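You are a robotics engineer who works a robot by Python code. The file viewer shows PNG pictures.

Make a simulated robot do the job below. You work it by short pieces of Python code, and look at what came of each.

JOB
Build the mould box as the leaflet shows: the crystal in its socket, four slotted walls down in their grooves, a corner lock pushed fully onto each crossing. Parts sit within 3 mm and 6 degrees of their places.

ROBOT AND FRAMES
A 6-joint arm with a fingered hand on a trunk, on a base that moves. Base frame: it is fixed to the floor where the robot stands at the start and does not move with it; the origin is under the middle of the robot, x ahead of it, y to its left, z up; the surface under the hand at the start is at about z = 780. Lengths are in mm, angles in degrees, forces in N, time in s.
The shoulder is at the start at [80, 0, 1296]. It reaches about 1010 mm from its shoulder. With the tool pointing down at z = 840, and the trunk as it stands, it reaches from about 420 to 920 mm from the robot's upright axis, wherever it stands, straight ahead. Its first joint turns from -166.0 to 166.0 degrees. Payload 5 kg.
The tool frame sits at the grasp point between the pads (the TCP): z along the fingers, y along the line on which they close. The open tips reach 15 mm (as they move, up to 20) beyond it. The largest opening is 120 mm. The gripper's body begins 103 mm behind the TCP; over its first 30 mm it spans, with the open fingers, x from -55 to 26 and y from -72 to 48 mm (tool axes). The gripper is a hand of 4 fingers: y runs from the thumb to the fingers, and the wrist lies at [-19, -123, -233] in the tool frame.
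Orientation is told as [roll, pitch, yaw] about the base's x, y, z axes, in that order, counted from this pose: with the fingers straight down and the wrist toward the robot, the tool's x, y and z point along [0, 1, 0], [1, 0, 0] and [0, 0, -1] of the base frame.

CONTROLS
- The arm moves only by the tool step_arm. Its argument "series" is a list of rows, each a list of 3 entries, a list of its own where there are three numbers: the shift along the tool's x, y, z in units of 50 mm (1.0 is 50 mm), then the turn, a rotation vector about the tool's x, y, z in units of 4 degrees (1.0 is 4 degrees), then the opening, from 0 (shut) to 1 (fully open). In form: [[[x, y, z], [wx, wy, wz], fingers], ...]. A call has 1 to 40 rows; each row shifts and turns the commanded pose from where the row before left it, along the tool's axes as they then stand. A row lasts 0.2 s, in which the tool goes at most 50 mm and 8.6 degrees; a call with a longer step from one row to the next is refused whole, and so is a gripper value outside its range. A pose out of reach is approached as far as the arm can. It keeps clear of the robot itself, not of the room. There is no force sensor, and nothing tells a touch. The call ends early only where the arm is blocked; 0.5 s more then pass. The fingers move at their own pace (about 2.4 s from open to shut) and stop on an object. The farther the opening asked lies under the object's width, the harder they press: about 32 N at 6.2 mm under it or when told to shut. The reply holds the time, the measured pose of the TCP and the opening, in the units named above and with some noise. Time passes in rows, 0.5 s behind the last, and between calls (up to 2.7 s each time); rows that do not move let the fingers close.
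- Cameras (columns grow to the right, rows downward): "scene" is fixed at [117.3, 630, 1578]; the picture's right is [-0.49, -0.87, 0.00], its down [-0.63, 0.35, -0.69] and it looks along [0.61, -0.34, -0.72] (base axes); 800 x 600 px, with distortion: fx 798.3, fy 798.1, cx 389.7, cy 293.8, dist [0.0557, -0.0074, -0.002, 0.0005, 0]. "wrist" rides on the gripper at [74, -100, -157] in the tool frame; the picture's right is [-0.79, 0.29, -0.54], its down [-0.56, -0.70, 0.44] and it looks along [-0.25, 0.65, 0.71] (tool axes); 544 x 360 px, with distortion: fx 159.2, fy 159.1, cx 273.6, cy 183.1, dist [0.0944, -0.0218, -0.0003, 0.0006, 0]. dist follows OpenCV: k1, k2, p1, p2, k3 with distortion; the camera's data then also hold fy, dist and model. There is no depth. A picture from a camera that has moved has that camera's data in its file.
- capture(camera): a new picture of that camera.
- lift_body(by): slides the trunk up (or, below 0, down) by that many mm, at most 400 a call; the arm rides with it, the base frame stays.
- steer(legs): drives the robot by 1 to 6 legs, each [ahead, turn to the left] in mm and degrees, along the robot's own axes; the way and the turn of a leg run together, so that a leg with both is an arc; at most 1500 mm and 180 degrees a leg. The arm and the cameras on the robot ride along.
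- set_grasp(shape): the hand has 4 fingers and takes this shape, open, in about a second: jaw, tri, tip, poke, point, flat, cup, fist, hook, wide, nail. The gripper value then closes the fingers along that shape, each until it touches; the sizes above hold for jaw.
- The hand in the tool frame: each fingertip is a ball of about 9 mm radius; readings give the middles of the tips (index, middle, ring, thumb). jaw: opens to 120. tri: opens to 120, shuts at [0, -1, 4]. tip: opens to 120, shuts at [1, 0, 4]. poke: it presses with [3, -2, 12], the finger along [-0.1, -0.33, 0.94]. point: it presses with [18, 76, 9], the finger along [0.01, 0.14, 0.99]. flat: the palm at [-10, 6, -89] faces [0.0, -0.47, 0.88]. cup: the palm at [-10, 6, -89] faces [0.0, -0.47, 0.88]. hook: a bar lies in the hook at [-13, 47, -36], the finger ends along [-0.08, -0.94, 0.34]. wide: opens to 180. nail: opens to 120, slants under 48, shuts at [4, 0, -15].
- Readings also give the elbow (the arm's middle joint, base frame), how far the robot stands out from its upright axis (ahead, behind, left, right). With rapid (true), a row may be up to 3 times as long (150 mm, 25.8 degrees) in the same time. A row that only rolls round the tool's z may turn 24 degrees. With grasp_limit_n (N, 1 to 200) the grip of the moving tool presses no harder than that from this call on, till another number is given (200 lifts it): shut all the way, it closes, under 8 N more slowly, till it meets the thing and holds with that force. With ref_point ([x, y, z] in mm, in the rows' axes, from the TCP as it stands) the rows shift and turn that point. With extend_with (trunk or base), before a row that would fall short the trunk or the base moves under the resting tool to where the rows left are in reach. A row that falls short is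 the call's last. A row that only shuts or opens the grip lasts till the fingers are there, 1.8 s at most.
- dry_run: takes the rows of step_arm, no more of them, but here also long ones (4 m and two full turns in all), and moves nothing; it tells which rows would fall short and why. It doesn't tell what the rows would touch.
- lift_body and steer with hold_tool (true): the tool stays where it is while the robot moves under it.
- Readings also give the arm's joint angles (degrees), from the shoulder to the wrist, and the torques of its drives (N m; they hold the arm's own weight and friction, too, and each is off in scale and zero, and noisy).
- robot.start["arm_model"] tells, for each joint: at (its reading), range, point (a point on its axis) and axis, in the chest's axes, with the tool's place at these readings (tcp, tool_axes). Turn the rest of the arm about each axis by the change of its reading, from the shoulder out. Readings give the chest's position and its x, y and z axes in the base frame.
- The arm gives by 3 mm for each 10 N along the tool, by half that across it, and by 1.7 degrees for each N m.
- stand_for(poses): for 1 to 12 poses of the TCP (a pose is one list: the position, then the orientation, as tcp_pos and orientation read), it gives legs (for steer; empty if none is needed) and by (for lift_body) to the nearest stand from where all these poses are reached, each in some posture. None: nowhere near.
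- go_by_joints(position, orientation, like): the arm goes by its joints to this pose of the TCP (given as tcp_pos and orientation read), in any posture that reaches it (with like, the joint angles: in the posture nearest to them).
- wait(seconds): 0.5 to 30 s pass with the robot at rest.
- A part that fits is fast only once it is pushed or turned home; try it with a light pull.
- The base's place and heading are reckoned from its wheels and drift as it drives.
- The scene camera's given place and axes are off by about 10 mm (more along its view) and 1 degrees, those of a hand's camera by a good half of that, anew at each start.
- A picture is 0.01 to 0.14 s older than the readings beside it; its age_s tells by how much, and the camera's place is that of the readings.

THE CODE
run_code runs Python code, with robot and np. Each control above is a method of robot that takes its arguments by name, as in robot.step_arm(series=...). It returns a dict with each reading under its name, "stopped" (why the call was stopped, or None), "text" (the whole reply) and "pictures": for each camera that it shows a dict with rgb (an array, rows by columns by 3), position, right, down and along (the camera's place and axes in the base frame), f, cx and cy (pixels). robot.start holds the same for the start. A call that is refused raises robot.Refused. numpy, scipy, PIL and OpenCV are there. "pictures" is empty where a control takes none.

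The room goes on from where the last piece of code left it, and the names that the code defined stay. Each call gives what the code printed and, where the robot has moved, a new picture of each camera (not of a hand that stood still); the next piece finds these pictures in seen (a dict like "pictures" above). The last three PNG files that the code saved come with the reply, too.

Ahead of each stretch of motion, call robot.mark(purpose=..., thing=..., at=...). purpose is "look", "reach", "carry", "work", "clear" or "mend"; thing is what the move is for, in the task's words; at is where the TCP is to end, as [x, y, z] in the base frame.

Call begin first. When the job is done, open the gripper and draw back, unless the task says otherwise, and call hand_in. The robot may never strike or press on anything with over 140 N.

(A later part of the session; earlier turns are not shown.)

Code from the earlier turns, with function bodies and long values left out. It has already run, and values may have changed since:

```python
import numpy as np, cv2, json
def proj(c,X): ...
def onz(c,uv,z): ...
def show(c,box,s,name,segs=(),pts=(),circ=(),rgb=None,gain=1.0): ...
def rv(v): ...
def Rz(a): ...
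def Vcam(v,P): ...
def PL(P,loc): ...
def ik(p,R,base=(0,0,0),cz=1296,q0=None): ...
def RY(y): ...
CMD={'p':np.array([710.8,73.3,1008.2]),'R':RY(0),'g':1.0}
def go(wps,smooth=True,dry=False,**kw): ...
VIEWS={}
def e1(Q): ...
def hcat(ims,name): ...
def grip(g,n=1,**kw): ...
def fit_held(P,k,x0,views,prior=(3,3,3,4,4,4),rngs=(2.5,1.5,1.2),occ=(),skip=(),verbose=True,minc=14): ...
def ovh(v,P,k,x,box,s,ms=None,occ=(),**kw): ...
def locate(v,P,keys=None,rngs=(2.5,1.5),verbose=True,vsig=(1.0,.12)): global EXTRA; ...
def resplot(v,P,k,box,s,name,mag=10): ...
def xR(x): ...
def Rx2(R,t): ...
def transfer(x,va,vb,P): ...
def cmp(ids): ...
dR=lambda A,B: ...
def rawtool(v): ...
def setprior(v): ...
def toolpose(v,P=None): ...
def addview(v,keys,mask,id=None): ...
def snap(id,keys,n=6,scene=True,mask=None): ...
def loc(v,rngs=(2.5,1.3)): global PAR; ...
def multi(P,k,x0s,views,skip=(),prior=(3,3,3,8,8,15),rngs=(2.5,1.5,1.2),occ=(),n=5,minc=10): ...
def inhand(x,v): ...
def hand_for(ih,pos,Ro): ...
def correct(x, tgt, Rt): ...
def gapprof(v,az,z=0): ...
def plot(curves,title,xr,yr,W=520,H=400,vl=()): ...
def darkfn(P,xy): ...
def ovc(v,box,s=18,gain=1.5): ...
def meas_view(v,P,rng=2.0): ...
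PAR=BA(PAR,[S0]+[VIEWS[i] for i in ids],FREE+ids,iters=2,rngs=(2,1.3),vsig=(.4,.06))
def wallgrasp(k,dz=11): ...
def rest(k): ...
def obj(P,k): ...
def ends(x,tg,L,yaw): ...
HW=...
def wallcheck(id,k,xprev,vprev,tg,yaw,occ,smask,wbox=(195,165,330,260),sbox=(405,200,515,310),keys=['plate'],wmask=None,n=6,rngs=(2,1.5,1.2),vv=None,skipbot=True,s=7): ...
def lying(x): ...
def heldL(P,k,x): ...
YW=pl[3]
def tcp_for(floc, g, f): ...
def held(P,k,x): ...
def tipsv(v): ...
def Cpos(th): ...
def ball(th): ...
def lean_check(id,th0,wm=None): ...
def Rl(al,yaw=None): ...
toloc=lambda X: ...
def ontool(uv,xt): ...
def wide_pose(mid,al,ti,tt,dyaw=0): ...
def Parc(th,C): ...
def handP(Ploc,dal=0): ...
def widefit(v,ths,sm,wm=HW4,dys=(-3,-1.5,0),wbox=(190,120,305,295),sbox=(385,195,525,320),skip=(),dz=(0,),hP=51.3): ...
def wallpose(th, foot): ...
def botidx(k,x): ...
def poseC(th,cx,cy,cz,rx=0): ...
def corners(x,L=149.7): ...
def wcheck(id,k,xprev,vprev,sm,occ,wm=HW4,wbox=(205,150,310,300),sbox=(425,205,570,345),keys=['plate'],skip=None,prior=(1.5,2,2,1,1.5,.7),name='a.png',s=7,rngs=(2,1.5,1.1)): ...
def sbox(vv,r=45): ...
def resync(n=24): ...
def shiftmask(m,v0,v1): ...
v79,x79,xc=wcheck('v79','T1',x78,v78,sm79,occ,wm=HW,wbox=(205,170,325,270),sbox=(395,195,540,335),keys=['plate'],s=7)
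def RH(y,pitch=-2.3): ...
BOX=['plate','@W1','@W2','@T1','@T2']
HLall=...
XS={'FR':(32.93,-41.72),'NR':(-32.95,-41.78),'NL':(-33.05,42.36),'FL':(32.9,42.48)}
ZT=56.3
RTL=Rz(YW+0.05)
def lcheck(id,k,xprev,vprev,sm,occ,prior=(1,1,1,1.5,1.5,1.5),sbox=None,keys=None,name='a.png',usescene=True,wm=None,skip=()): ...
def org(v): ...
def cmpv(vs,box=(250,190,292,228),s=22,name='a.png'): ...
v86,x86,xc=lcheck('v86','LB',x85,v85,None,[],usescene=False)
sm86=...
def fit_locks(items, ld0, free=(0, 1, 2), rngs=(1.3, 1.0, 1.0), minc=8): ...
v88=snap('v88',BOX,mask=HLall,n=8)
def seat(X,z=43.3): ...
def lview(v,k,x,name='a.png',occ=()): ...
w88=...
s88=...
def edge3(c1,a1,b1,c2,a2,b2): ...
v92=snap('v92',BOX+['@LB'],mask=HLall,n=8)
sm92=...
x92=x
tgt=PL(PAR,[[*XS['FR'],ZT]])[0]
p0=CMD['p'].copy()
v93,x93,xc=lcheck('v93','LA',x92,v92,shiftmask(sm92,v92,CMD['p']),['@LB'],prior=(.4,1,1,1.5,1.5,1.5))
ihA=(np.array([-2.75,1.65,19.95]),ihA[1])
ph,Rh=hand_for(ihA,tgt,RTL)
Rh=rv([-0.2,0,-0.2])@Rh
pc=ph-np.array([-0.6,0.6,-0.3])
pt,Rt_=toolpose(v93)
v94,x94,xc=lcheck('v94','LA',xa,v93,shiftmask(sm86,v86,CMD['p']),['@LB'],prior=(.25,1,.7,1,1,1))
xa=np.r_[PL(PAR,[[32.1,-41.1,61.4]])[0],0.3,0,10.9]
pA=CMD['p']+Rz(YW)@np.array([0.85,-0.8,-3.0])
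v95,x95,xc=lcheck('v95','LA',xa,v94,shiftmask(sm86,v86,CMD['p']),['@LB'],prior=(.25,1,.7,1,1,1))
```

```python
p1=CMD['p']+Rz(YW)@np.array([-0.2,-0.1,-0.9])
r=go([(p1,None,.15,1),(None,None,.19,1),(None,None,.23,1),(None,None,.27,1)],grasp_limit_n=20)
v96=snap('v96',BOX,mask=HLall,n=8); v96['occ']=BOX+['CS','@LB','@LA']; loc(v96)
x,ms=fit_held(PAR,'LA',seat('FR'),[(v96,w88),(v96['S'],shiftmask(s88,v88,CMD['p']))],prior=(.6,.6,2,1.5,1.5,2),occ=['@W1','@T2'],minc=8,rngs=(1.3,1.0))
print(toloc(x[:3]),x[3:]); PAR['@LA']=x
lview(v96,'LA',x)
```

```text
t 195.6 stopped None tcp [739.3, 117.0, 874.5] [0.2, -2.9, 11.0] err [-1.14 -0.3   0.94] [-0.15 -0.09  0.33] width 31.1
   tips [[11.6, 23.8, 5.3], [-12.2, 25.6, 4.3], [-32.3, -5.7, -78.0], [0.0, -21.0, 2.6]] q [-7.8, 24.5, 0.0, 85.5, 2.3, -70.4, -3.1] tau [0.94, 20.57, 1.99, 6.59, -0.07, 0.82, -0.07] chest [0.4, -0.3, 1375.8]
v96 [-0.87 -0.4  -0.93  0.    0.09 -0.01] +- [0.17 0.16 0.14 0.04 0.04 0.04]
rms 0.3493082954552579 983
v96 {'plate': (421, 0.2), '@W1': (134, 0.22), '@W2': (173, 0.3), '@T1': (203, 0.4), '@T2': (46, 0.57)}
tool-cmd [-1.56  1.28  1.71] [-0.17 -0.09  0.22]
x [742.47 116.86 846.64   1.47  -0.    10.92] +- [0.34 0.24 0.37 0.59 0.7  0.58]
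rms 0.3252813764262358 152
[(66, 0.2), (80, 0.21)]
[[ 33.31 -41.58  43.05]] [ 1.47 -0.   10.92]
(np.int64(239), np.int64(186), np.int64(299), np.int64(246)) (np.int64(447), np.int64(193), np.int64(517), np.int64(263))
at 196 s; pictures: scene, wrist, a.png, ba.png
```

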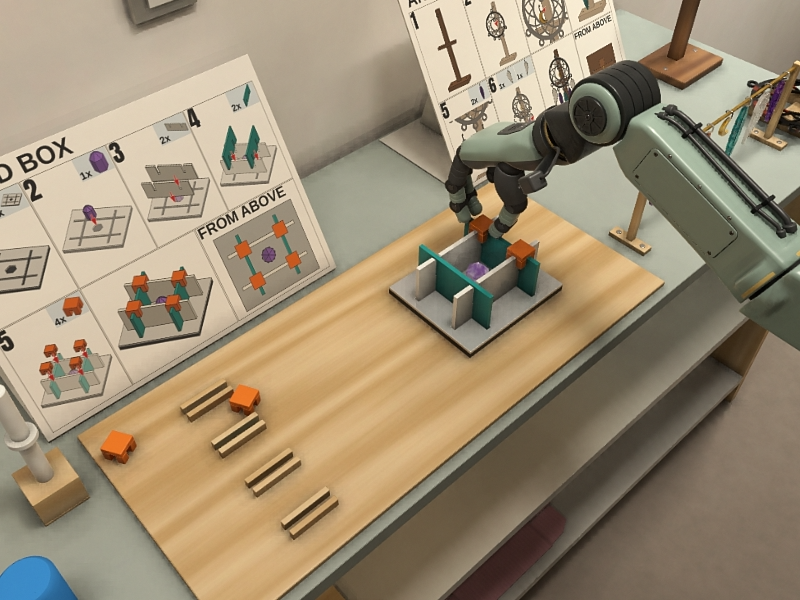

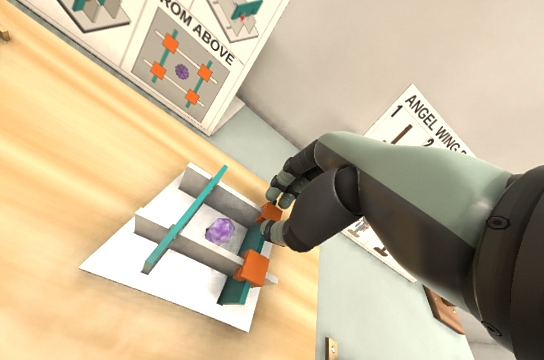

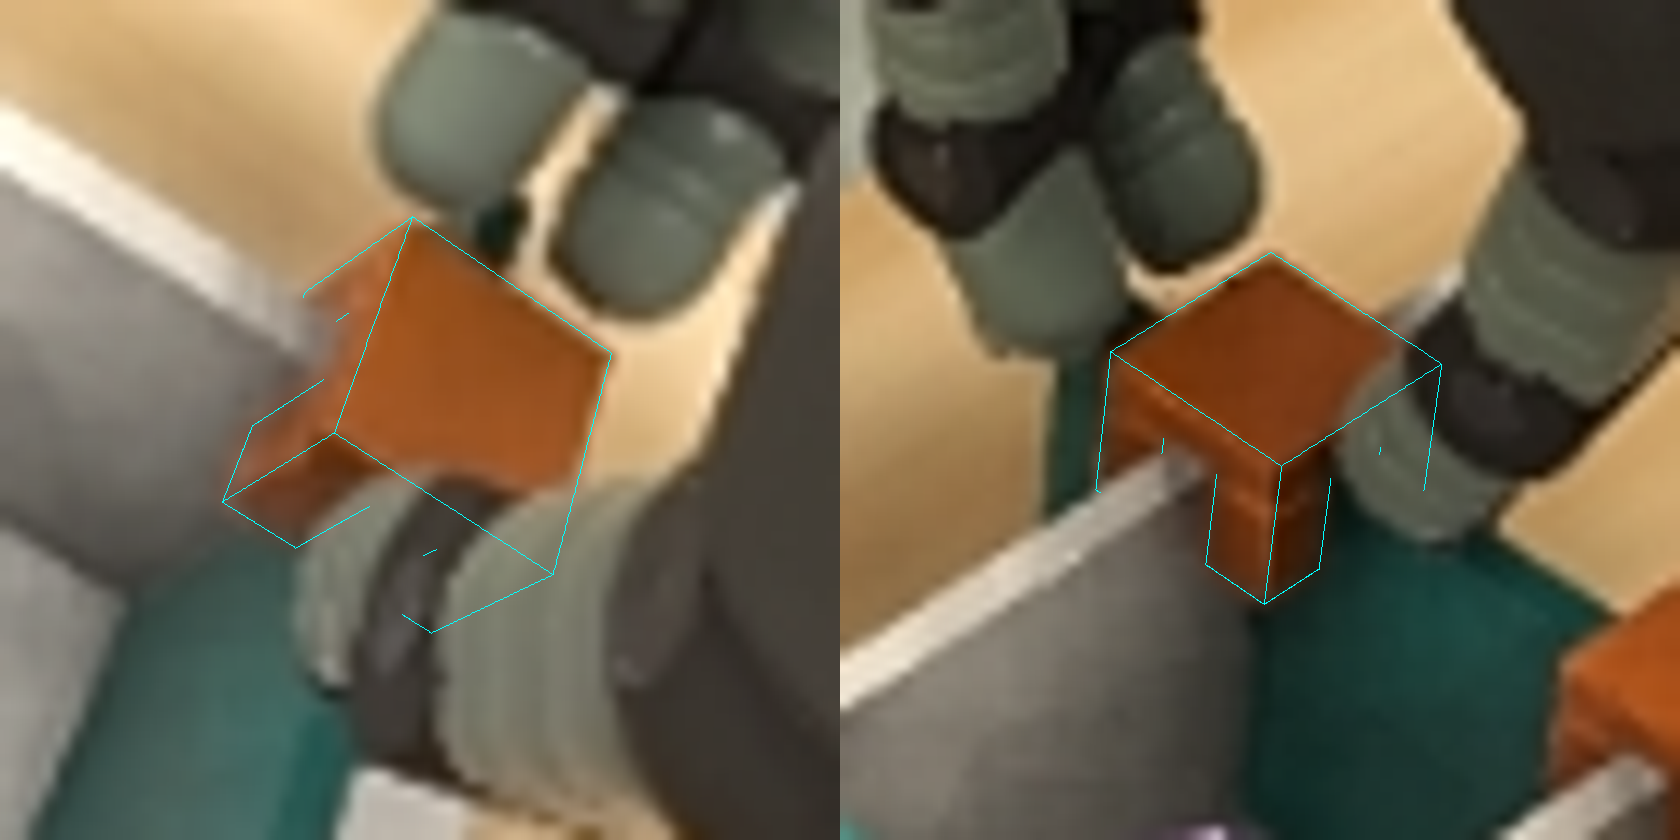

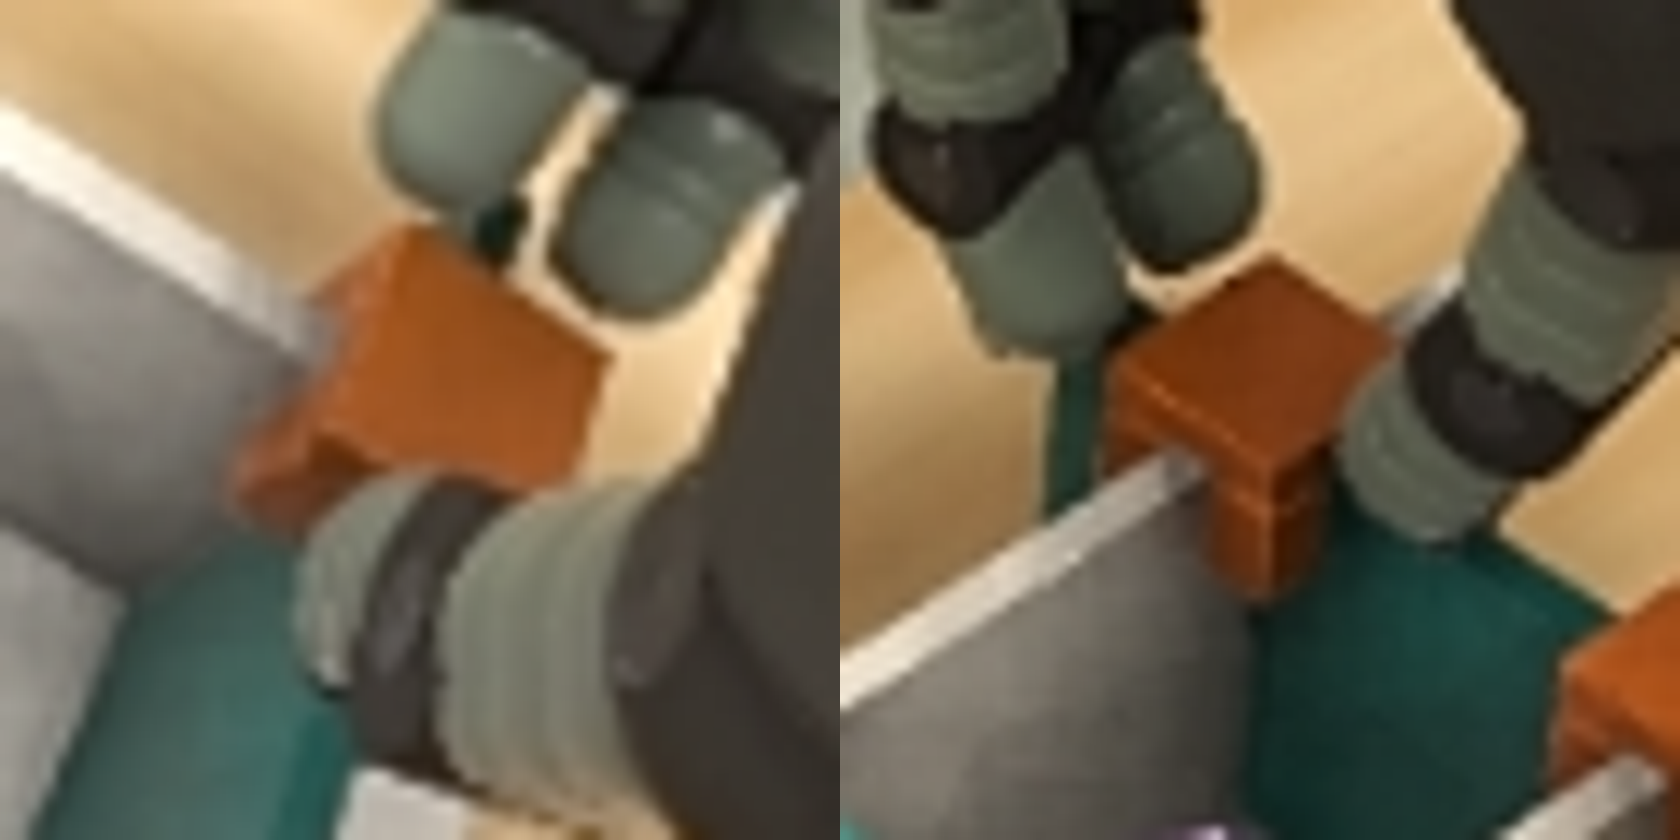

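```python
S=v96['S']; cs=Vcam(S,PAR)
show(S,(165,365,285,470),14,'a.png')
show(S,(0,380,170,540),9,'b.png')
print([k for k in VIEWS])
```

```text
['w0', 'w1', 'w2', 'w3', 'w4', 'w5', 'w6', 'w7', 'w8', 'w9', 'w10', 'w11', 'w12', 'w13', 'w14', 'w15', 'w16', 'w17', 'w18', 'w19', 'w20', 'w21', 'w22', 'w23', 'w24', 'w25', 'w26', 'w27', 'w28', 'w29', 'w30', 'v40', 'v41', 'v42', 'v43', 'v44', 'v45', 'v46', 'v47', 'v48', 'v49', 'v50', 'v51', 'v52', 'v53', 'v54', 'v55', 'v56', 'v57', 'v58', 'v59', 'v60', 'v61', 'v62', 'v63', 'v64', 'v65', 'v66', 'v67', 'v68', 'v69', 'v70', 'v71', 'v72', 'v73', 'v74', 'v75', 'v76', 'v77', 'v78', 'v79', 'v80', 'v81', 'v82', 'v83', 'v84', 'v85', 'v86', 'v87', 'v88', 'v89', 'v90', 'v91', 'v92', 'v93', 'v94', 'v95', 'v96']
at 196 s; pictures: a.png, b.png
```

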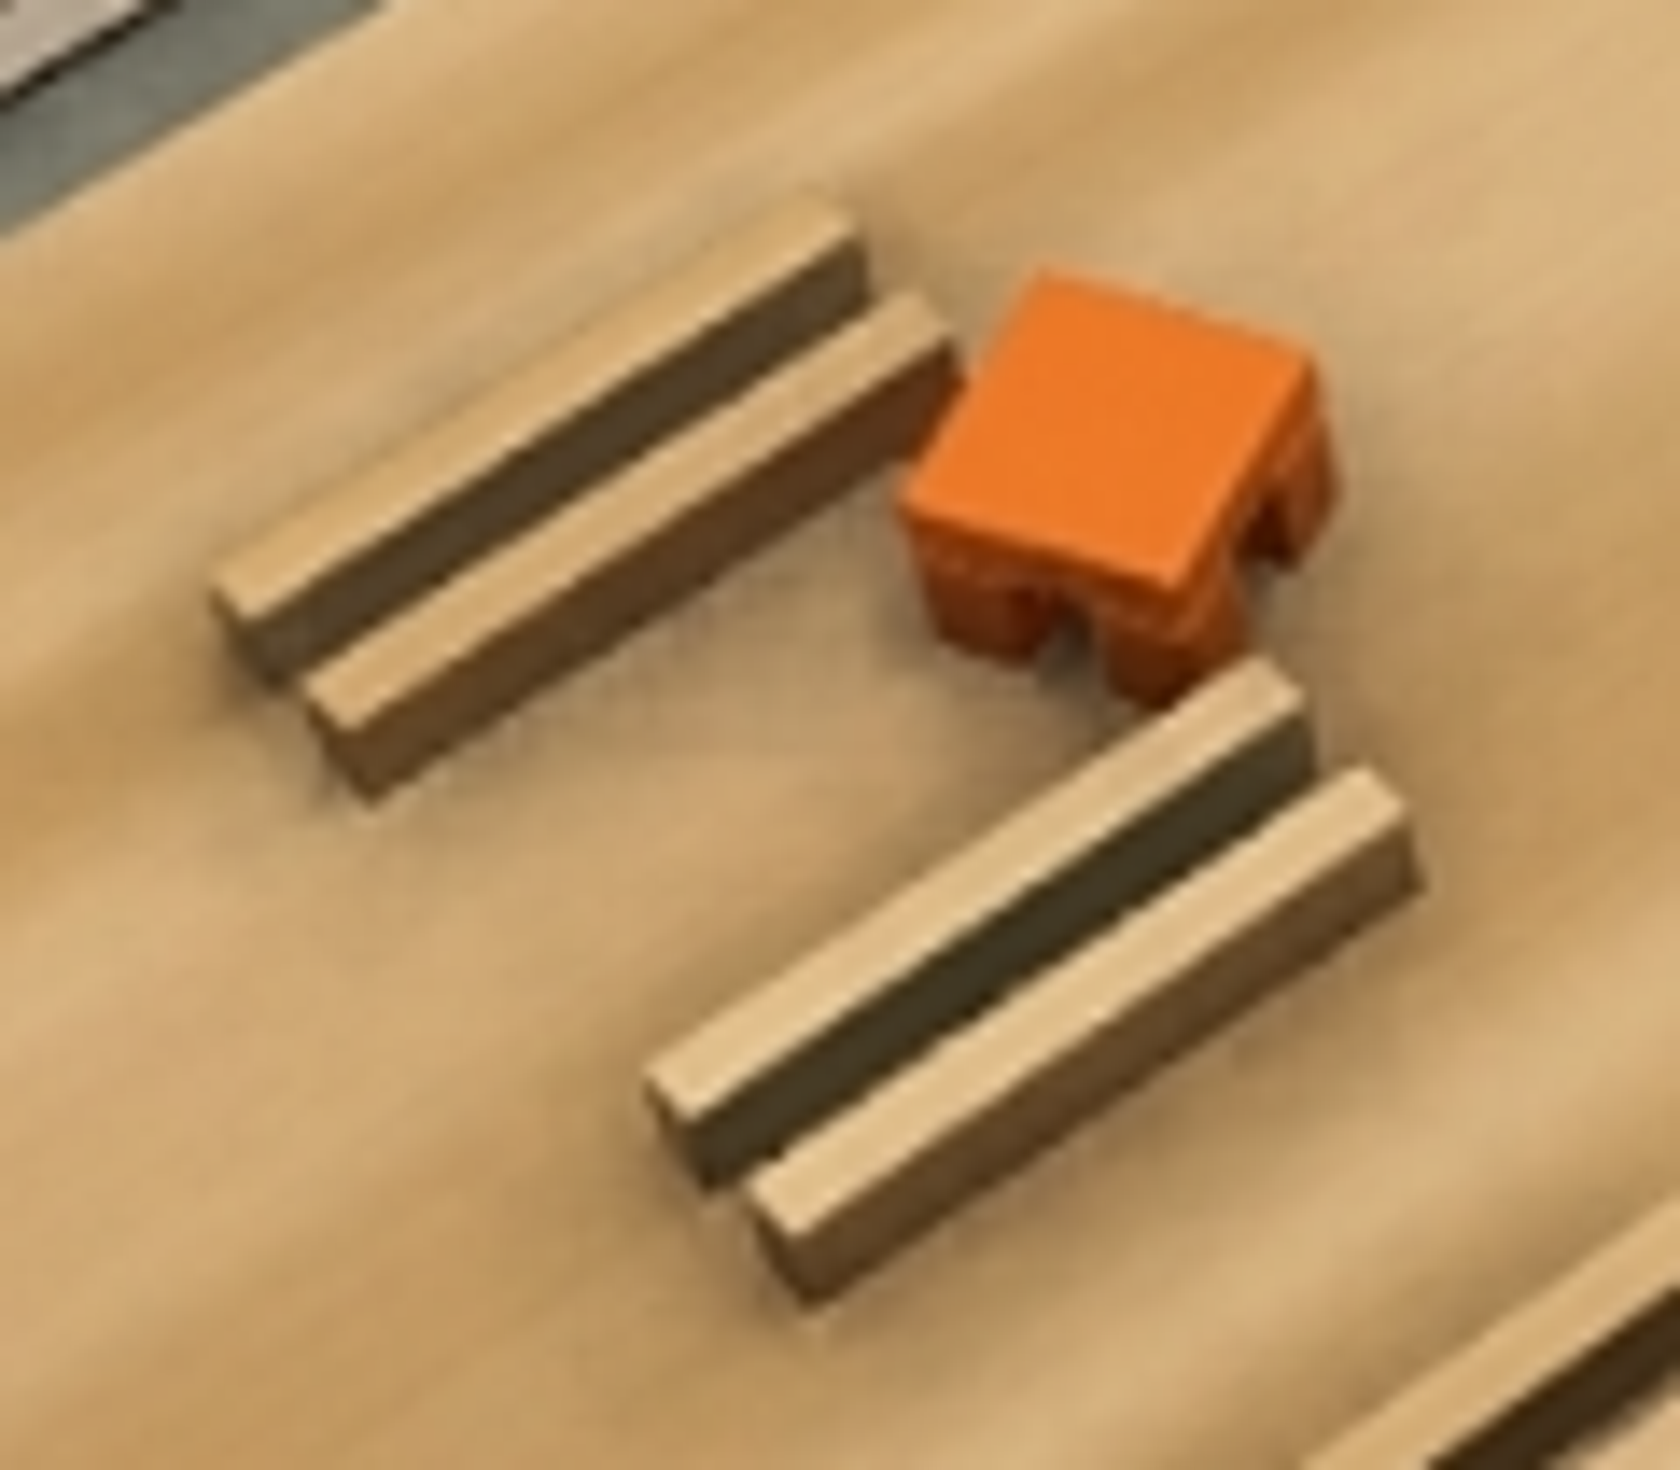

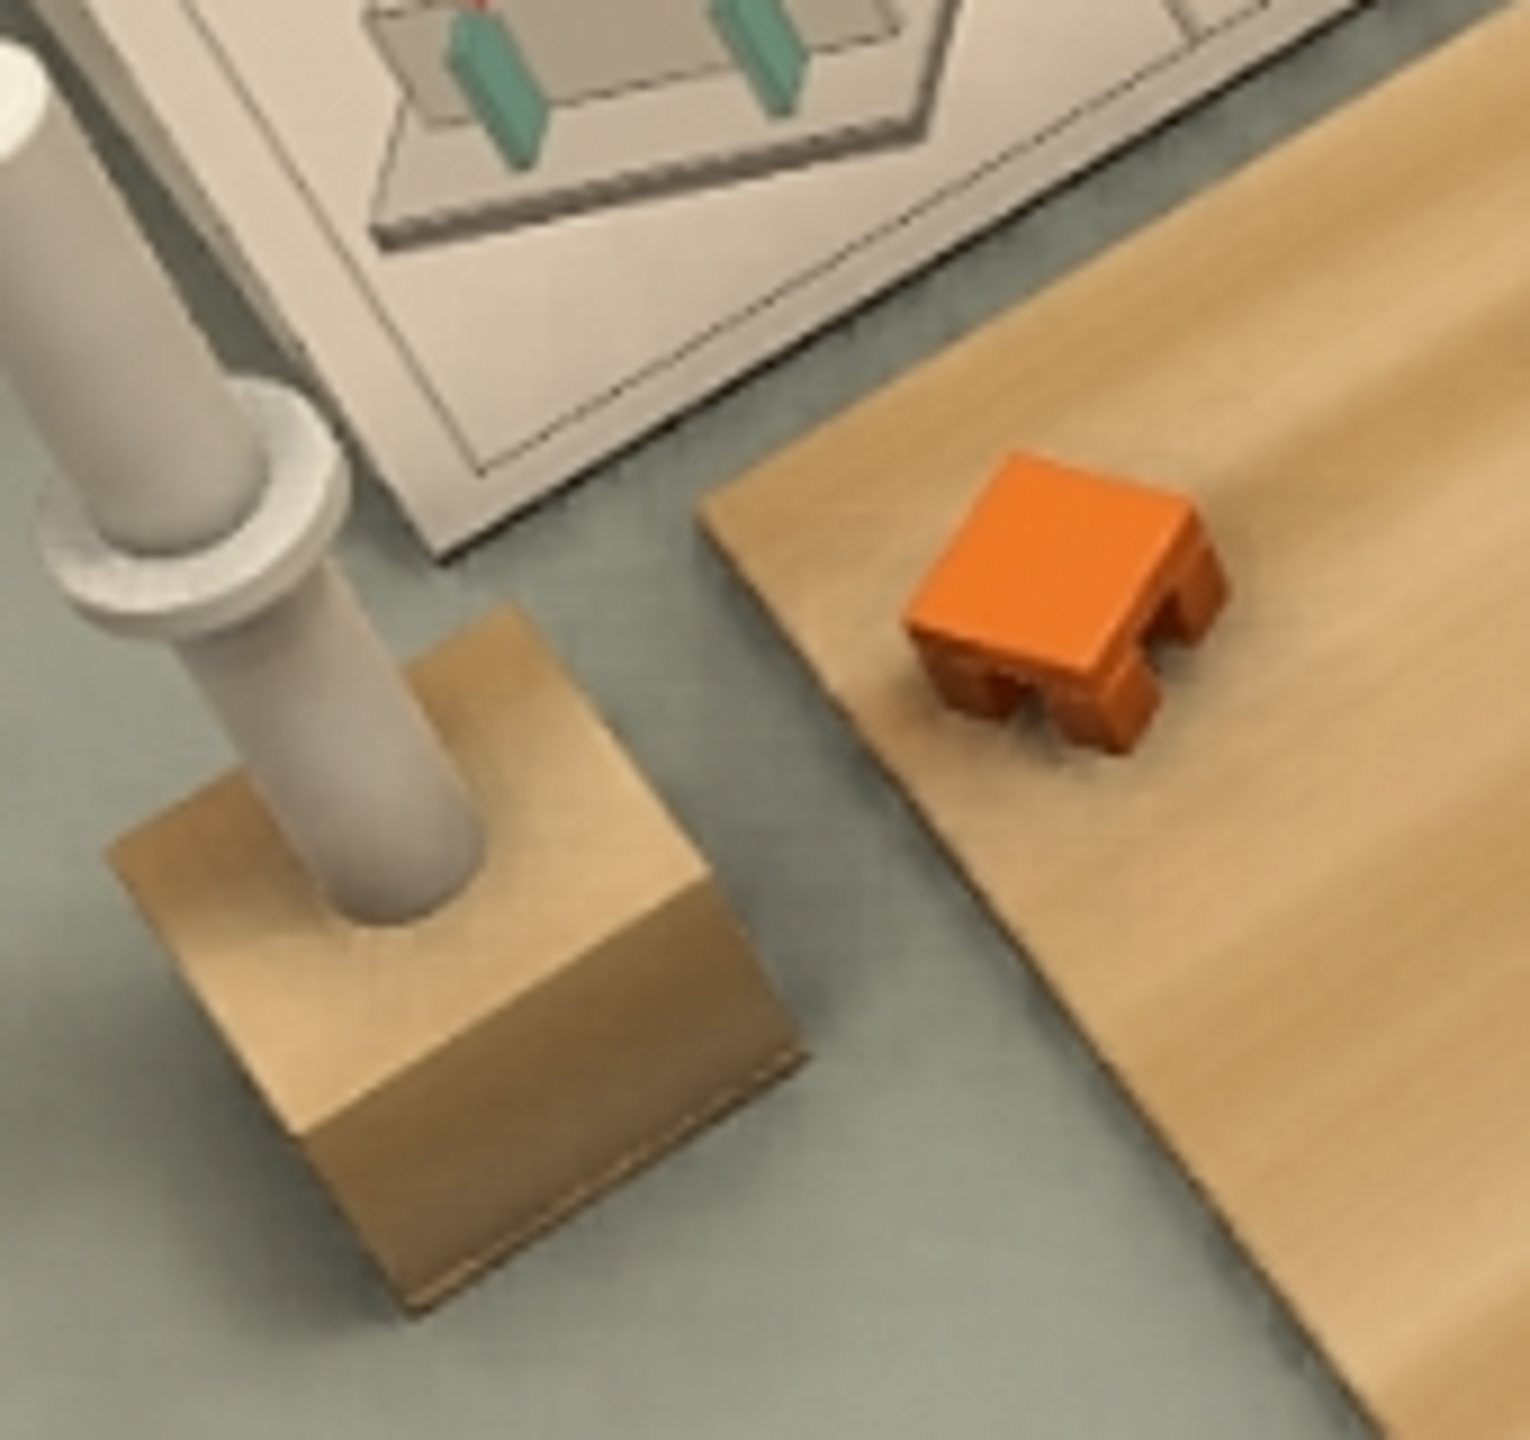

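```python
def cr(p,box=(165,365),s=14): return (np.array(p,float)+.5)/s-.5+box
def hgt(top,bot,box=(165,365),s=14,z0=790.2):
    B=onz(cs,cr(bot,box,s),z0)[0]; best=min(np.arange(0,200,.1),key=lambda h:np.linalg.norm(proj(cs,B+[0,0,h])[0]-cr(top,box,s))); return B,best,np.linalg.norm(proj(cs,B+[0,0,best])[0]-cr(top,box,s))
for t,b in (((345,735),(372,808)),((795,1240),(812,1315)),((1410,812),(1425,885)),((690,1122),(712,1195))): print(hgt(t,b))
LDp=np.array([693.8,486.65,0]); Rh_=Rz(10.5)
for nm,p in (('W1near end',(918,288)),('W1near end2',(952,340)),('W1near far',(345,735)),('W1near far2',(303,682)),('W1far end',(860,228)),('W1far e2',(815,185)),('T1 a',(1262,652)),('T1 b',(1305,698)),('T1 c',(643,1075)),('T1 d',(1365,765))):
    X=onz(cs,cr(p),800.2)[0]; print(nm,X,(Rh_.T@(X-LDp))[:2])
bx=(0,380)
print('block',hgt((303,1135),(415,1318),bx,9,780),hgt((710,872),(812,1052),bx,9,780))
for p in ((303,1135),(710,872),(510,600),(105,852),(400,850)): print(onz(cs,cr(p,bx,9),812)[0])
print('leaflet',onz(cs,cr((438,562),bx,9),783),onz(cs,np.array([333,268.]),783))
B=onz(cs,cr((400,850),bx,9),812)[0]
for h in range(0,200,20): print(h,(proj(cs,B+[0,0,h])[0]-bx)*9)
```

```text
(array([704.72, 550.12, 790.2 ]), np.float64(10.5), np.float64(0.2231053761661683))
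(array([640.94, 538.44, 790.2 ]), np.float64(10.700000000000001), np.float64(0.32890892524988935))
(array([652.27, 479.88, 790.2 ]), np.float64(10.4), np.float64(0.013355731171666607))
(array([655.44, 540.85, 790.2 ]), np.float64(10.5), np.float64(0.02418644450114148))
W1near end [722.67 492.43 800.2 ] [29.44  0.43]
W1near end2 [716.12 492.2  800.2 ] [22.95  1.39]
W1near far [705.15 550.31 800.2 ] [22.76 60.52]
W1near far2 [711.9  551.28 800.2 ] [29.57 60.25]
W1far end [731.14 494.06 800.2 ] [38.07  0.48]
W1far e2 [737.41 495.49 800.2 ] [44.49  0.74]
T1 a [673.27 483.39 800.2 ] [-20.78   0.54]
T1 b [667.24 482.32 800.2 ] [-26.9    0.58]
T1 c [661.87 542.28 800.2 ] [-21.26  60.52]
T1 d [658.65 480.94 800.2 ] [-35.6    0.79]
block (array([669.59, 725.98, 780.  ]), np.float64(41.800000000000004), np.float64(0.7897804870978106)) (array([679.32, 677.09, 780.  ]), np.float64(41.400000000000006), np.float64(0.3600783794503721))
[676.9  726.63 812.  ]
[686.31 678.1  812.  ]
[736.12 687.67 812.  ]
[726.29 736.79 812.  ]
[708.38 707.79 812.  ]
leaflet [[770.03 696.19 783.  ]] [[848.4  286.93 783.  ]]
0 [396. 846.]
20 [340.63 754.66]
40 [283.24 660.11]
60 [223.69 562.18]
80 [161.87 460.69]
100 [ 97.64 355.41]
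120 [ 30.84 246.12]
140 [-38.69 132.59]
160 [-111.12   14.54]
180 [-186.64 -108.32]
at 196 s; pictures: none, as the robot has not moved
```

```python
PAR['LC']=np.array([709.1,631.23,41.1]); PAR['LD']=np.array([693.8,486.65,38.85])
poses={'LD':([693.8,486.65,810],RH(-54)),'LDh':([693.8,486.65,860],RH(-54)),'LC':([709.1,631.2,810],RH(41)),'LCh':([709.1,631.2,890],RH(41)),
 'NL':(PL(PAR,[[-33,42.4,80]])[0],RH(10.4)),'FL':(PL(PAR,[[33,42.4,80]])[0],RH(10.4)),'FL-80':(PL(PAR,[[33,42.4,80]])[0],RH(-79.6)),'NL-80':(PL(PAR,[[-33,42.4,80]])[0],RH(-79.6))}
def arc(a,t):
    th=np.radians(t)
    return (a,0,0) if t==0 else (a*np.sin(th)/th,a*(1-np.cos(th))/th,t)
for a,t,cz in [(0,0,1375),(0,0,1300),(0,0,1200),(0,0,1100),(0,25,1375),(0,25,1280),(0,25,1200),(0,35,1250),(80,20,1375),(120,25,1375),(120,35,1375),(150,30,1375),(100,25,1320)]:
    out=[]
    for k,(p,R) in poses.items():
        q,e=ik(p,R,base=arc(a,t),cz=cz,q0=[-20,45,0,50,0,-60,0]); out.append(f'{k}:'+(f'j4 {q[3]:.0f} j6 {q[5]:.0f}' if e<.5 else f'X{e:.0f}'))
    print((a,t,cz),' | '.join(out))
```

```text
(0, 0, 1375) LD:X77 | LDh:X62 | LC:X71 | LCh:X43 | NL:j4 99 j6 -77 | FL:j4 85 j6 -72 | FL-80:j4 36 j6 -100 | NL-80:j4 63 j6 -112
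(0, 0, 1300) LD:X56 | LDh:X44 | LC:X45 | LCh:X24 | NL:j4 106 j6 -88 | FL:j4 92 j6 -83 | FL-80:j4 49 j6 -110 | NL-80:X25
(0, 0, 1200) LD:X35 | LDh:X29 | LC:X20 | LCh:X9 | NL:j4 112 j6 -103 | FL:j4 98 j6 -96 | FL-80:X24 | NL-80:X74
(0, 0, 1100) LD:X24 | LDh:X23 | LC:X8 | LCh:X6 | NL:X3 | FL:j4 100 j6 -107 | FL-80:X48 | NL-80:X113
(0, 25, 1375) LD:X64 | LDh:X48 | LC:X57 | LCh:X29 | NL:j4 99 j6 -77 | FL:j4 85 j6 -72 | FL-80:j4 41 j6 -100 | NL-80:j4 66 j6 -111
(0, 25, 1280) LD:X37 | LDh:X26 | LC:X24 | LCh:X6 | NL:j4 108 j6 -91 | FL:j4 94 j6 -85 | FL-80:j4 55 j6 -112 | NL-80:X30
(0, 25, 1200) LD:X21 | LDh:X14 | LC:X6 | LCh:j4 27 j6 -59 | NL:j4 112 j6 -103 | FL:j4 98 j6 -96 | FL-80:X22 | NL-80:X68
(0, 35, 1250) LD:X27 | LDh:X18 | LC:X14 | LCh:j4 19 j6 -51 | NL:j4 109 j6 -95 | FL:j4 95 j6 -89 | FL-80:j4 57 j6 -114 | NL-80:X40
(80, 20, 1375) LD:X21 | LDh:X6 | LC:X5 | LCh:j4 43 j6 -53 | NL:j4 114 j6 -81 | FL:j4 102 j6 -78 | FL-80:j4 70 j6 -113 | NL-80:X20
(120, 25, 1375) LD:j4 25 j6 -90 | LDh:j4 43 j6 -100 | LC:j4 43 j6 -47 | LCh:j4 59 j6 -61 | NL:j4 120 j6 -82 | FL:j4 109 j6 -80 | FL-80:X5 | NL-80:X32
(120, 35, 1375) LD:j4 34 j6 -92 | LDh:j4 48 j6 -101 | LC:j4 47 j6 -49 | LCh:j4 62 j6 -62 | NL:j4 119 j6 -82 | FL:j4 108 j6 -79 | FL-80:j4 81 j6 -114 | NL-80:X23
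(150, 30, 1375) LD:j4 45 j6 -98 | LDh:j4 56 j6 -105 | LC:j4 56 j6 -53 | LCh:j4 69 j6 -66 | NL:j4 124 j6 -82 | FL:j4 114 j6 -81 | FL-80:X14 | NL-80:X36
(100, 25, 1320) LD:j4 34 j6 -96 | LDh:j4 45 j6 -104 | LC:j4 48 j6 -54 | LCh:j4 60 j6 -67 | NL:j4 123 j6 -91 | FL:j4 111 j6 -88 | FL-80:X26 | NL-80:X54
at 196 s; pictures: none, as the robot has not moved
```

```python
show(v79,(0,0,272,360),5,'a.png',gain=1.6)
show(S,(300,150,800,600),3,'b.png',gain=1.3)
print(robot.stand_for(poses=[[693.8,486.65,810,0,-2.3,-54],[709.1,631.2,810,0,-2.3,41],[*PL(PAR,[[-33,42.4,80]])[0].round(1).tolist(),0,-2.3,10.4],[*PL(PAR,[[33,42.4,80]])[0].round(1).tolist(),0,-2.3,10.4]]))
```

```text
{'stopped': None, 'text': 'legs: [[0.0, 45.0], [212.1, 0.0], [0.0, -45.0]]\nby: -100.0', 'legs': [[0.0, 45.0], [212.1, 0.0], [0.0, -45.0]], 'by': -100.0, 'pictures': {}}
at 196 s; pictures: scene, wrist, a.png, b.png
```

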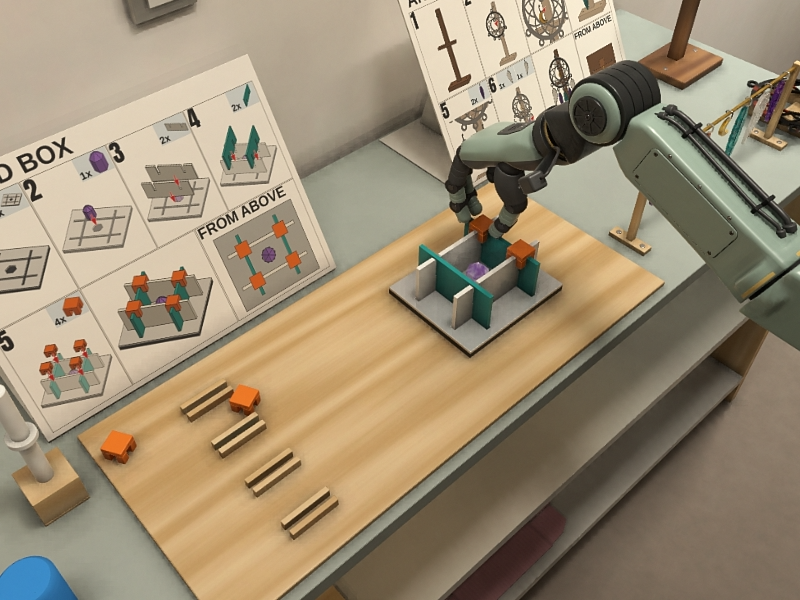

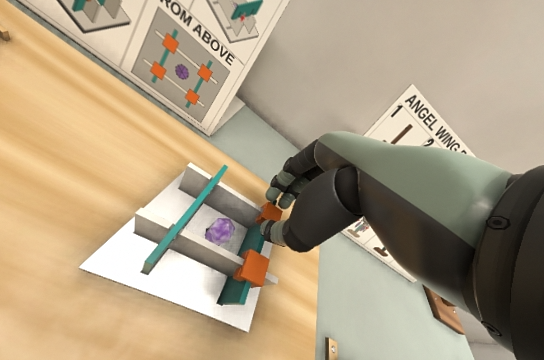

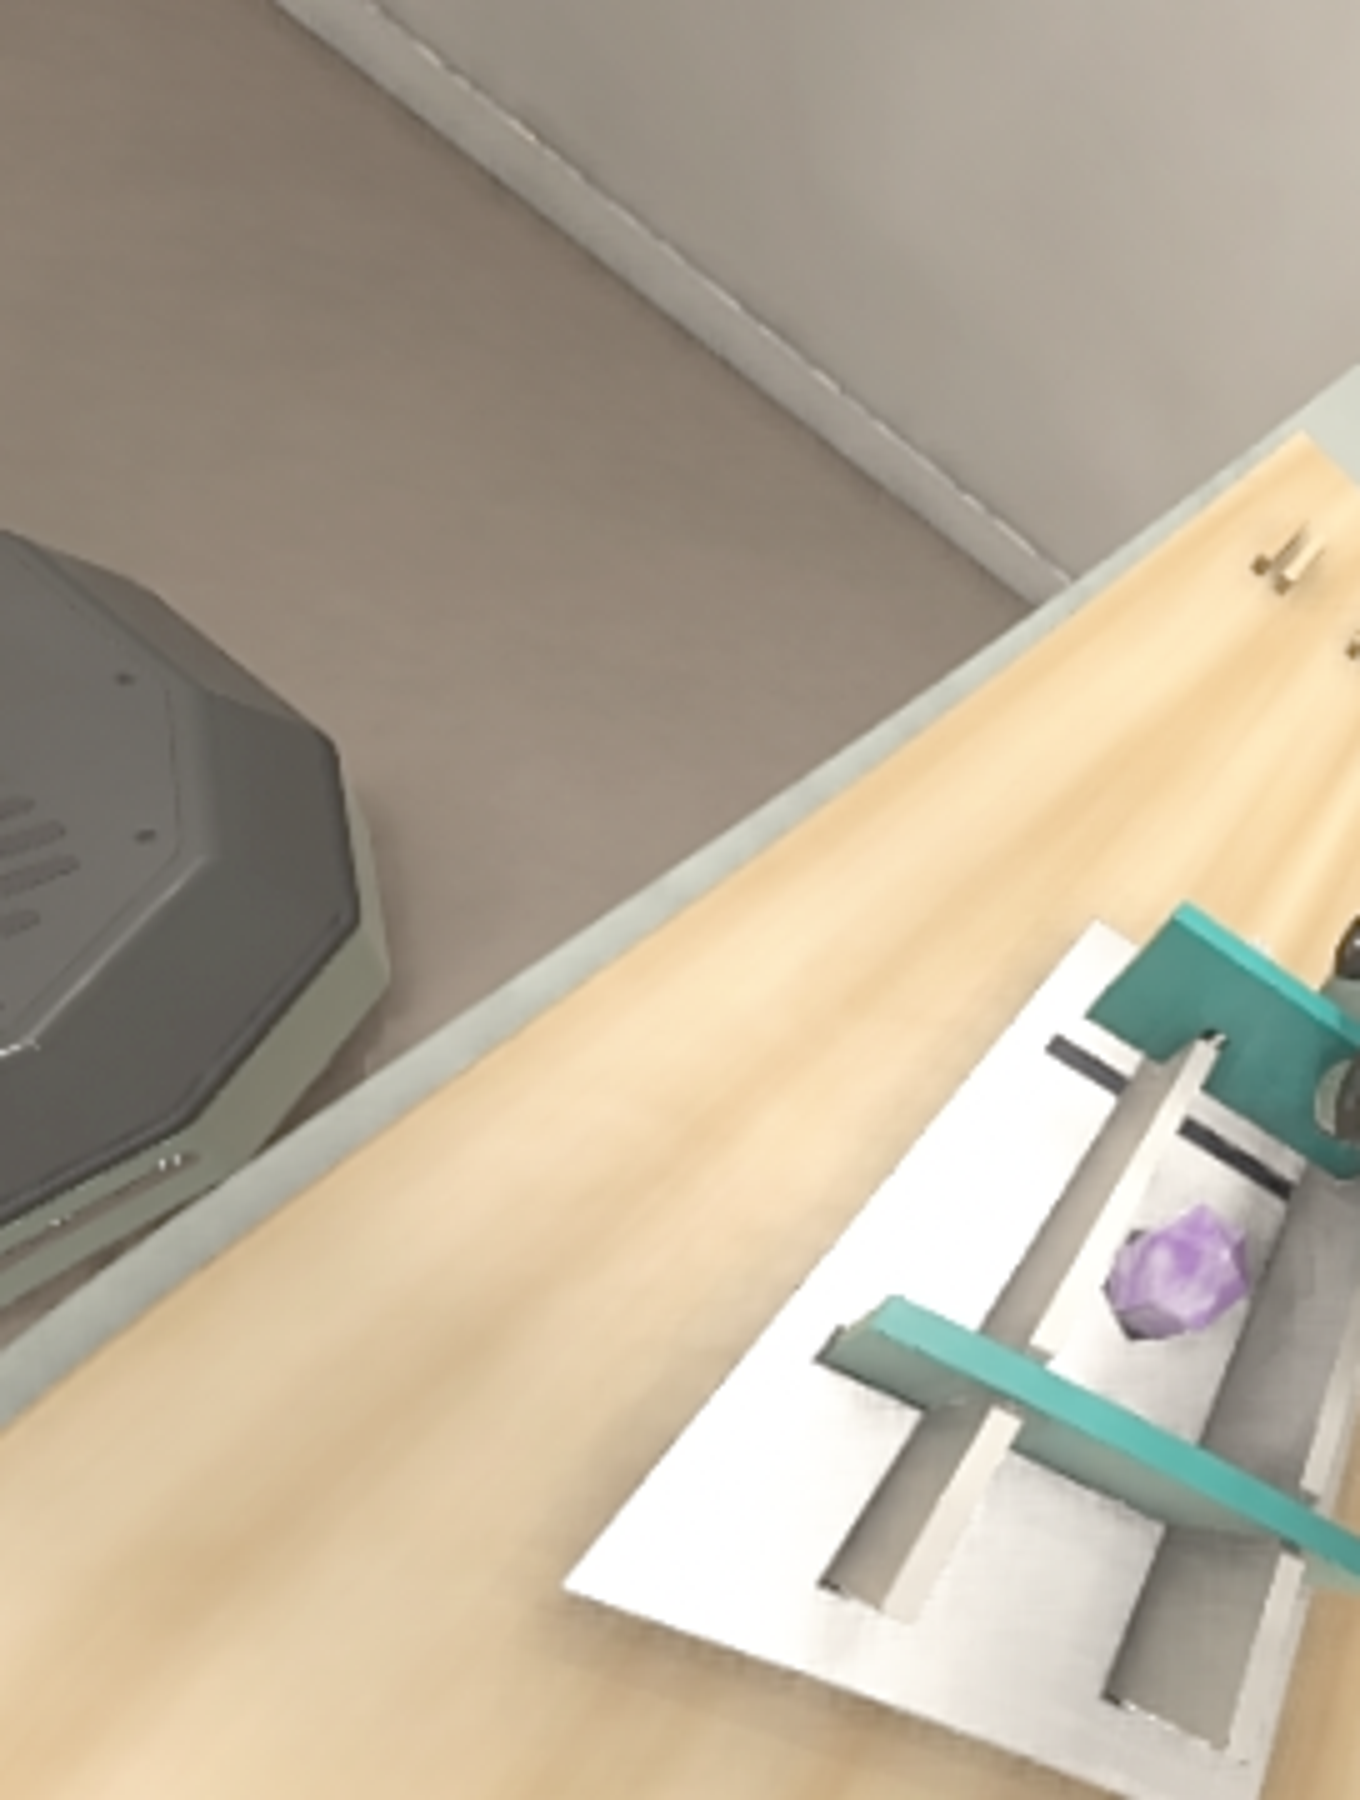

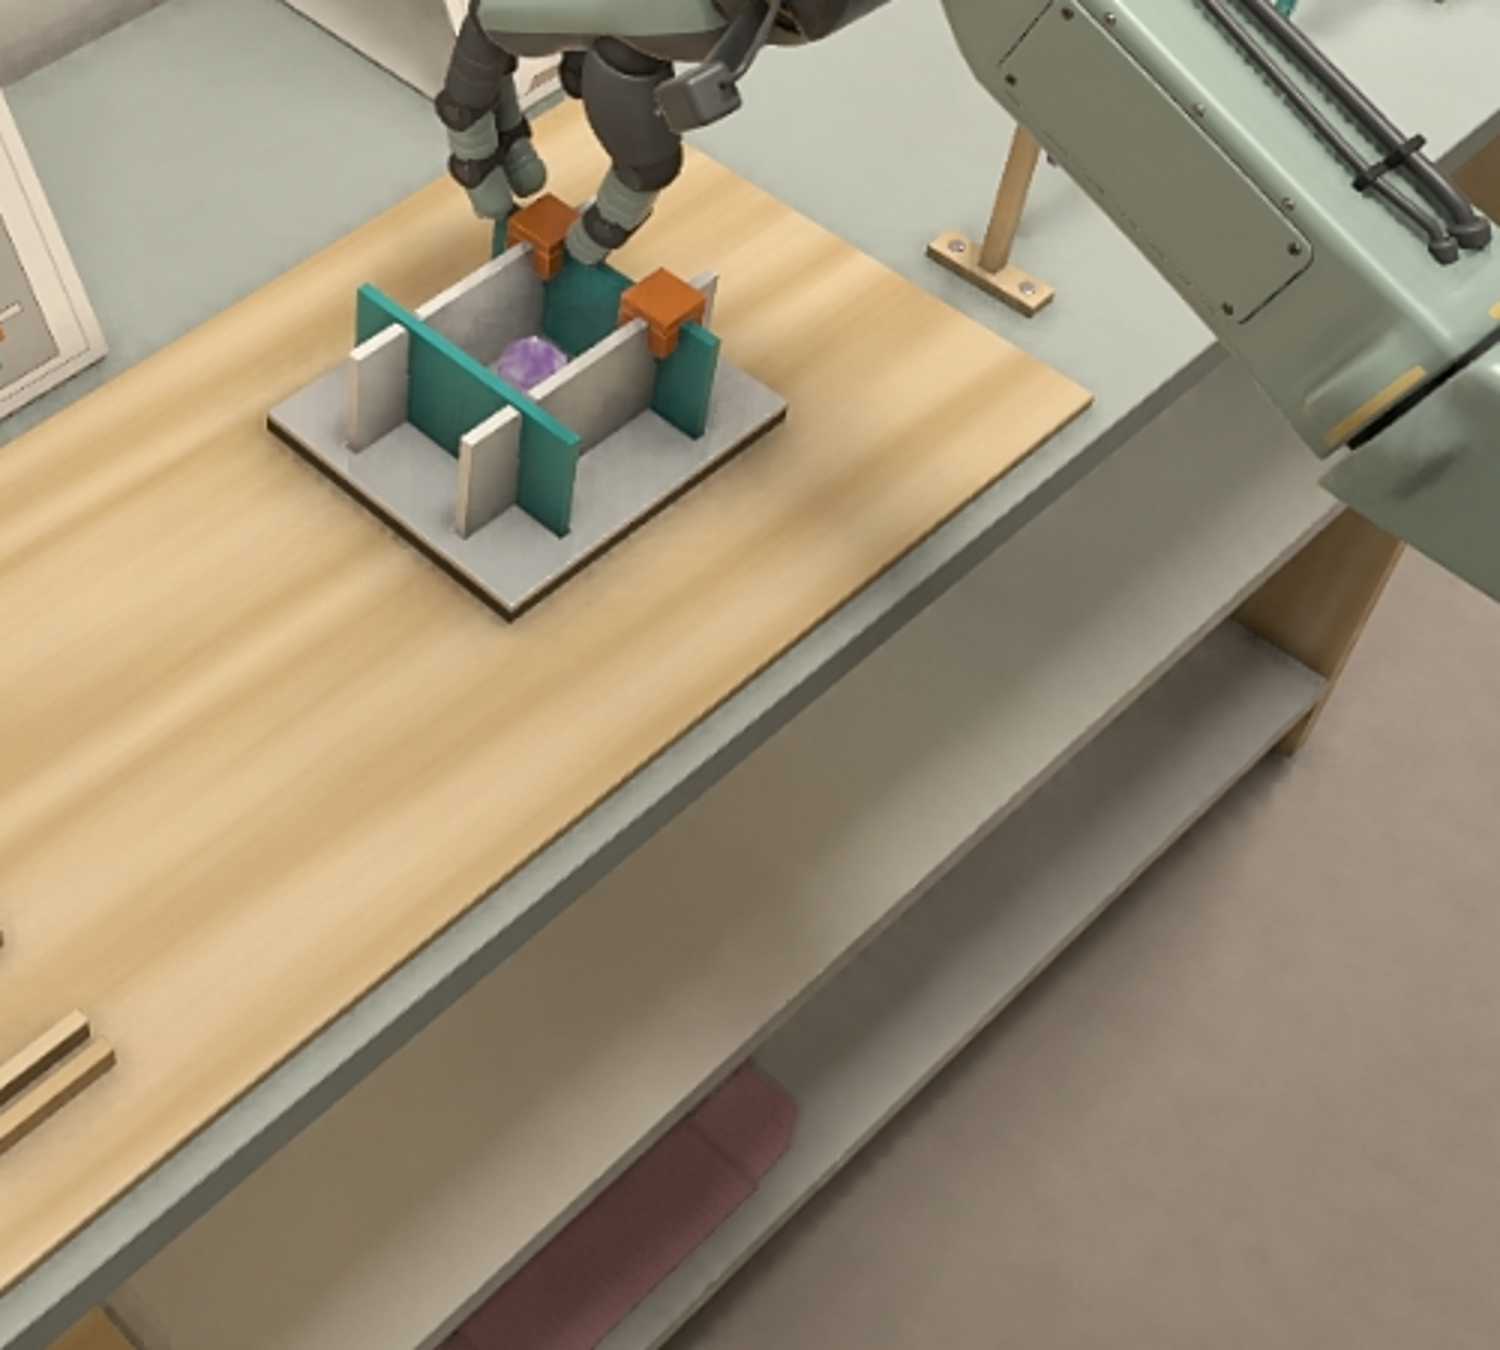

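```python
n=np.array([np.cos(np.radians(10.6)),np.sin(np.radians(10.6)),0])
for nm,p,z in (('top edge',(600,775),780),('top edge',(1200,357),780),('foot',(1293,757),0)):
    X=onz(cs,cr(p,(300,150),3),z)[0]; print(nm,X,X@n)
c79=Vcam(v79,PAR)
for z in (100,200,300):
    print(z,[onz(c79,cr(p,(0,0),5),z)[0][:2].round(0).tolist() for p in ((335,745),(360,915),(185,1125),(130,580),(390,980))])
for a,t,cz in [(110,40,1375),(125,45,1375),(140,50,1375),(140,60,1375),(100,40,1330)]:
    out=[]; b=arc(a,t)
    for k,(p,R) in list(poses.items())[:6]:
        q,e=ik(p,R,base=b,cz=cz,q0=[10,45,0,50,0,-60,0]); out.append(f'{k}:'+(f'j1 {q[0]:.0f} j4 {q[3]:.0f} j6 {q[5]:.0f}' if e<.5 else f'X{e:.0f}'))
    print((a,t,cz),np.round(b),round(float(np.r_[b[:2],0]@n)),' | '.join(out))
```

```text
top edge [539.63 230.94 780.  ] 572.9014083221577
top edge [ 584.12 -141.18  780.  ] 548.1859371749289
foot [ 680.97 -636.37    0.  ] 552.2850181657371
100 [[31.0, 306.0], [171.0, 226.0], [258.0, 77.0], [-149.0, 305.0], [228.0, 205.0]]
200 [[96.0, 281.0], [221.0, 209.0], [299.0, 77.0], [-65.0, 280.0], [271.0, 190.0]]
300 [[161.0, 256.0], [271.0, 192.0], [339.0, 76.0], [19.0, 255.0], [315.0, 176.0]]
(110, 40, 1375) [101.  37.  40.] 106 LD:j1 -8 j4 31 j6 -90 | LDh:j1 -8 j4 45 j6 -99 | LC:j1 -4 j4 45 j6 -47 | LCh:j1 -4 j4 60 j6 -61 | NL:j1 31 j4 117 j6 -81 | FL:j1 31 j4 106 j6 -79
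(125, 45, 1375) [113.  47.  45.] 119 LD:j1 -3 j4 41 j6 -93 | LDh:j1 -3 j4 52 j6 -101 | LC:j1 2 j4 51 j6 -50 | LCh:j1 2 j4 65 j6 -64 | NL:j1 39 j4 118 j6 -82 | FL:j1 38 j4 107 j6 -79
(140, 50, 1375) [123.  57.  50.] 131 LD:j1 3 j4 48 j6 -96 | LDh:j1 3 j4 58 j6 -103 | LC:j1 7 j4 57 j6 -53 | LCh:j1 7 j4 69 j6 -66 | NL:j1 46 j4 119 j6 -82 | FL:j1 45 j4 108 j6 -80
(140, 60, 1375) [116.  67.  60.] 126 LD:j1 15 j4 48 j6 -94 | LDh:j1 15 j4 58 j6 -101 | LC:j1 20 j4 56 j6 -52 | LCh:j1 20 j4 68 j6 -65 | NL:j1 59 j4 117 j6 -82 | FL:j1 57 j4 105 j6 -79
(100, 40, 1330) [92. 34. 40.] 97 LD:j1 -8 j4 39 j6 -96 | LDh:j1 -8 j4 50 j6 -103 | LC:j1 -4 j4 50 j6 -54 | LCh:j1 -4 j4 62 j6 -67 | NL:j1 31 j4 120 j6 -89 | FL:j1 31 j4 108 j6 -85
at 196 s; pictures: none, as the robot has not moved
```

```python
for a,t in [(130,32),(130,35),(125,36)]:
    out=[]; b=arc(a,t)
    for k,(p,R) in list(poses.items())[:6]:
        q,e=ik(p,R,base=b,cz=1375,q0=[10,45,0,50,0,-60,0]); out.append(f'{k}:'+(f'j1 {q[0]:.0f} j4 {q[3]:.0f} j6 {q[5]:.0f}' if e<.5 else f'X{e:.0f}'))
    print((a,t),np.round(b),(Rz(t)@[742,117,0]+[b[0],b[1],0]).round(),' | '.join(out))
```

```text
(130, 32) [123.  35.  32.] [691. 528.   0.] LD:j1 -19 j4 38 j6 -94 | LDh:j1 -19 j4 50 j6 -102 | LC:j1 -14 j4 50 j6 -50 | LCh:j1 -14 j4 64 j6 -63 | NL:j1 21 j4 121 j6 -82 | FL:j1 21 j4 110 j6 -80
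(130, 35) [122.  38.  35.] [663. 560.   0.] LD:j1 -15 j4 40 j6 -94 | LDh:j1 -15 j4 51 j6 -102 | LC:j1 -11 j4 51 j6 -50 | LCh:j1 -11 j4 65 j6 -64 | NL:j1 25 j4 121 j6 -82 | FL:j1 25 j4 110 j6 -80
(125, 36) [117.  38.  36.] [648. 569.   0.] LD:j1 -14 j4 38 j6 -93 | LDh:j1 -14 j4 50 j6 -101 | LC:j1 -9 j4 50 j6 -50 | LCh:j1 -9 j4 64 j6 -63 | NL:j1 26 j4 120 j6 -82 | FL:j1 26 j4 109 j6 -80
at 196 s; pictures: none, as the robot has not moved
```

```python
pc=PL(PAR,[[33.1,-41.7,79.0]])[0]-np.array([-0.5,1.2,0.2])
Rp=RH(YW+0.5,-2.2)
print(pc-CMD['p'])
robot.mark(purpose='work',thing='second corner lock',at=[round(float(a),1) for a in pc])
r=go([(pc+[0,0,3.5],Rp,.27,2),(None,None,.27,1),(None,None,0,1),(pc-[0,0,5],None,0,2),(pc-[0.7,0.9,18],None,0,3)],grasp_limit_n=20)
v97=snap('v97',BOX,mask=HLall|HW,n=6); v97['occ']=BOX+['CS','@LB','@LA']; loc(v97)
lview(v97,'LA',PAR['@LA'])
print(toloc(tipsv(v97)))
```

```text
[ 2.35 -1.79  8.83]
t 199.5 stopped None tcp [741.3, 114.7, 880.3] [0.4, -2.7, 11.0] err [-0.79  0.09 15.91] [ 0.49 -0.41  0.11] width 0.4
   tips [[12.0, 4.7, 4.6], [-12.4, 4.7, 3.4], [-32.3, -5.7, -78.0], [1.9, -2.8, 1.9]] q [-7.4, 25.4, 0.0, 84.8, 2.7, -70.7, -3.3] tau [0.55, 6.44, 2.18, -3.35, -0.59, -1.2, -0.42] chest [-4.8, -0.4, 1375.7]
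v97 [-0.12 -1.51 -0.04  0.02  0.03 -0.03] +- [0.17 0.16 0.14 0.04 0.04 0.04]
rms 0.41269085241018644 1036
v97 {'plate': (468, 0.27), '@W1': (130, 0.51), '@W2': (175, 0.35), '@T1': (200, 0.37), '@T2': (57, 0.26)}
tool-cmd [-0.54  1.58 16.16] [ 0.45 -0.58 -0.01]
(np.int64(234), np.int64(187), np.int64(294), np.int64(247)) (np.int64(447), np.int64(193), np.int64(517), np.int64(263))
[[ 37.1  -30.01  72.67]
 [ 37.25 -54.42  73.72]
 [ 22.98 -74.91 154.39]
 [ 29.56 -40.19  74.93]]
at 200 s; pictures: scene, wrist, a.png, ba.png
```

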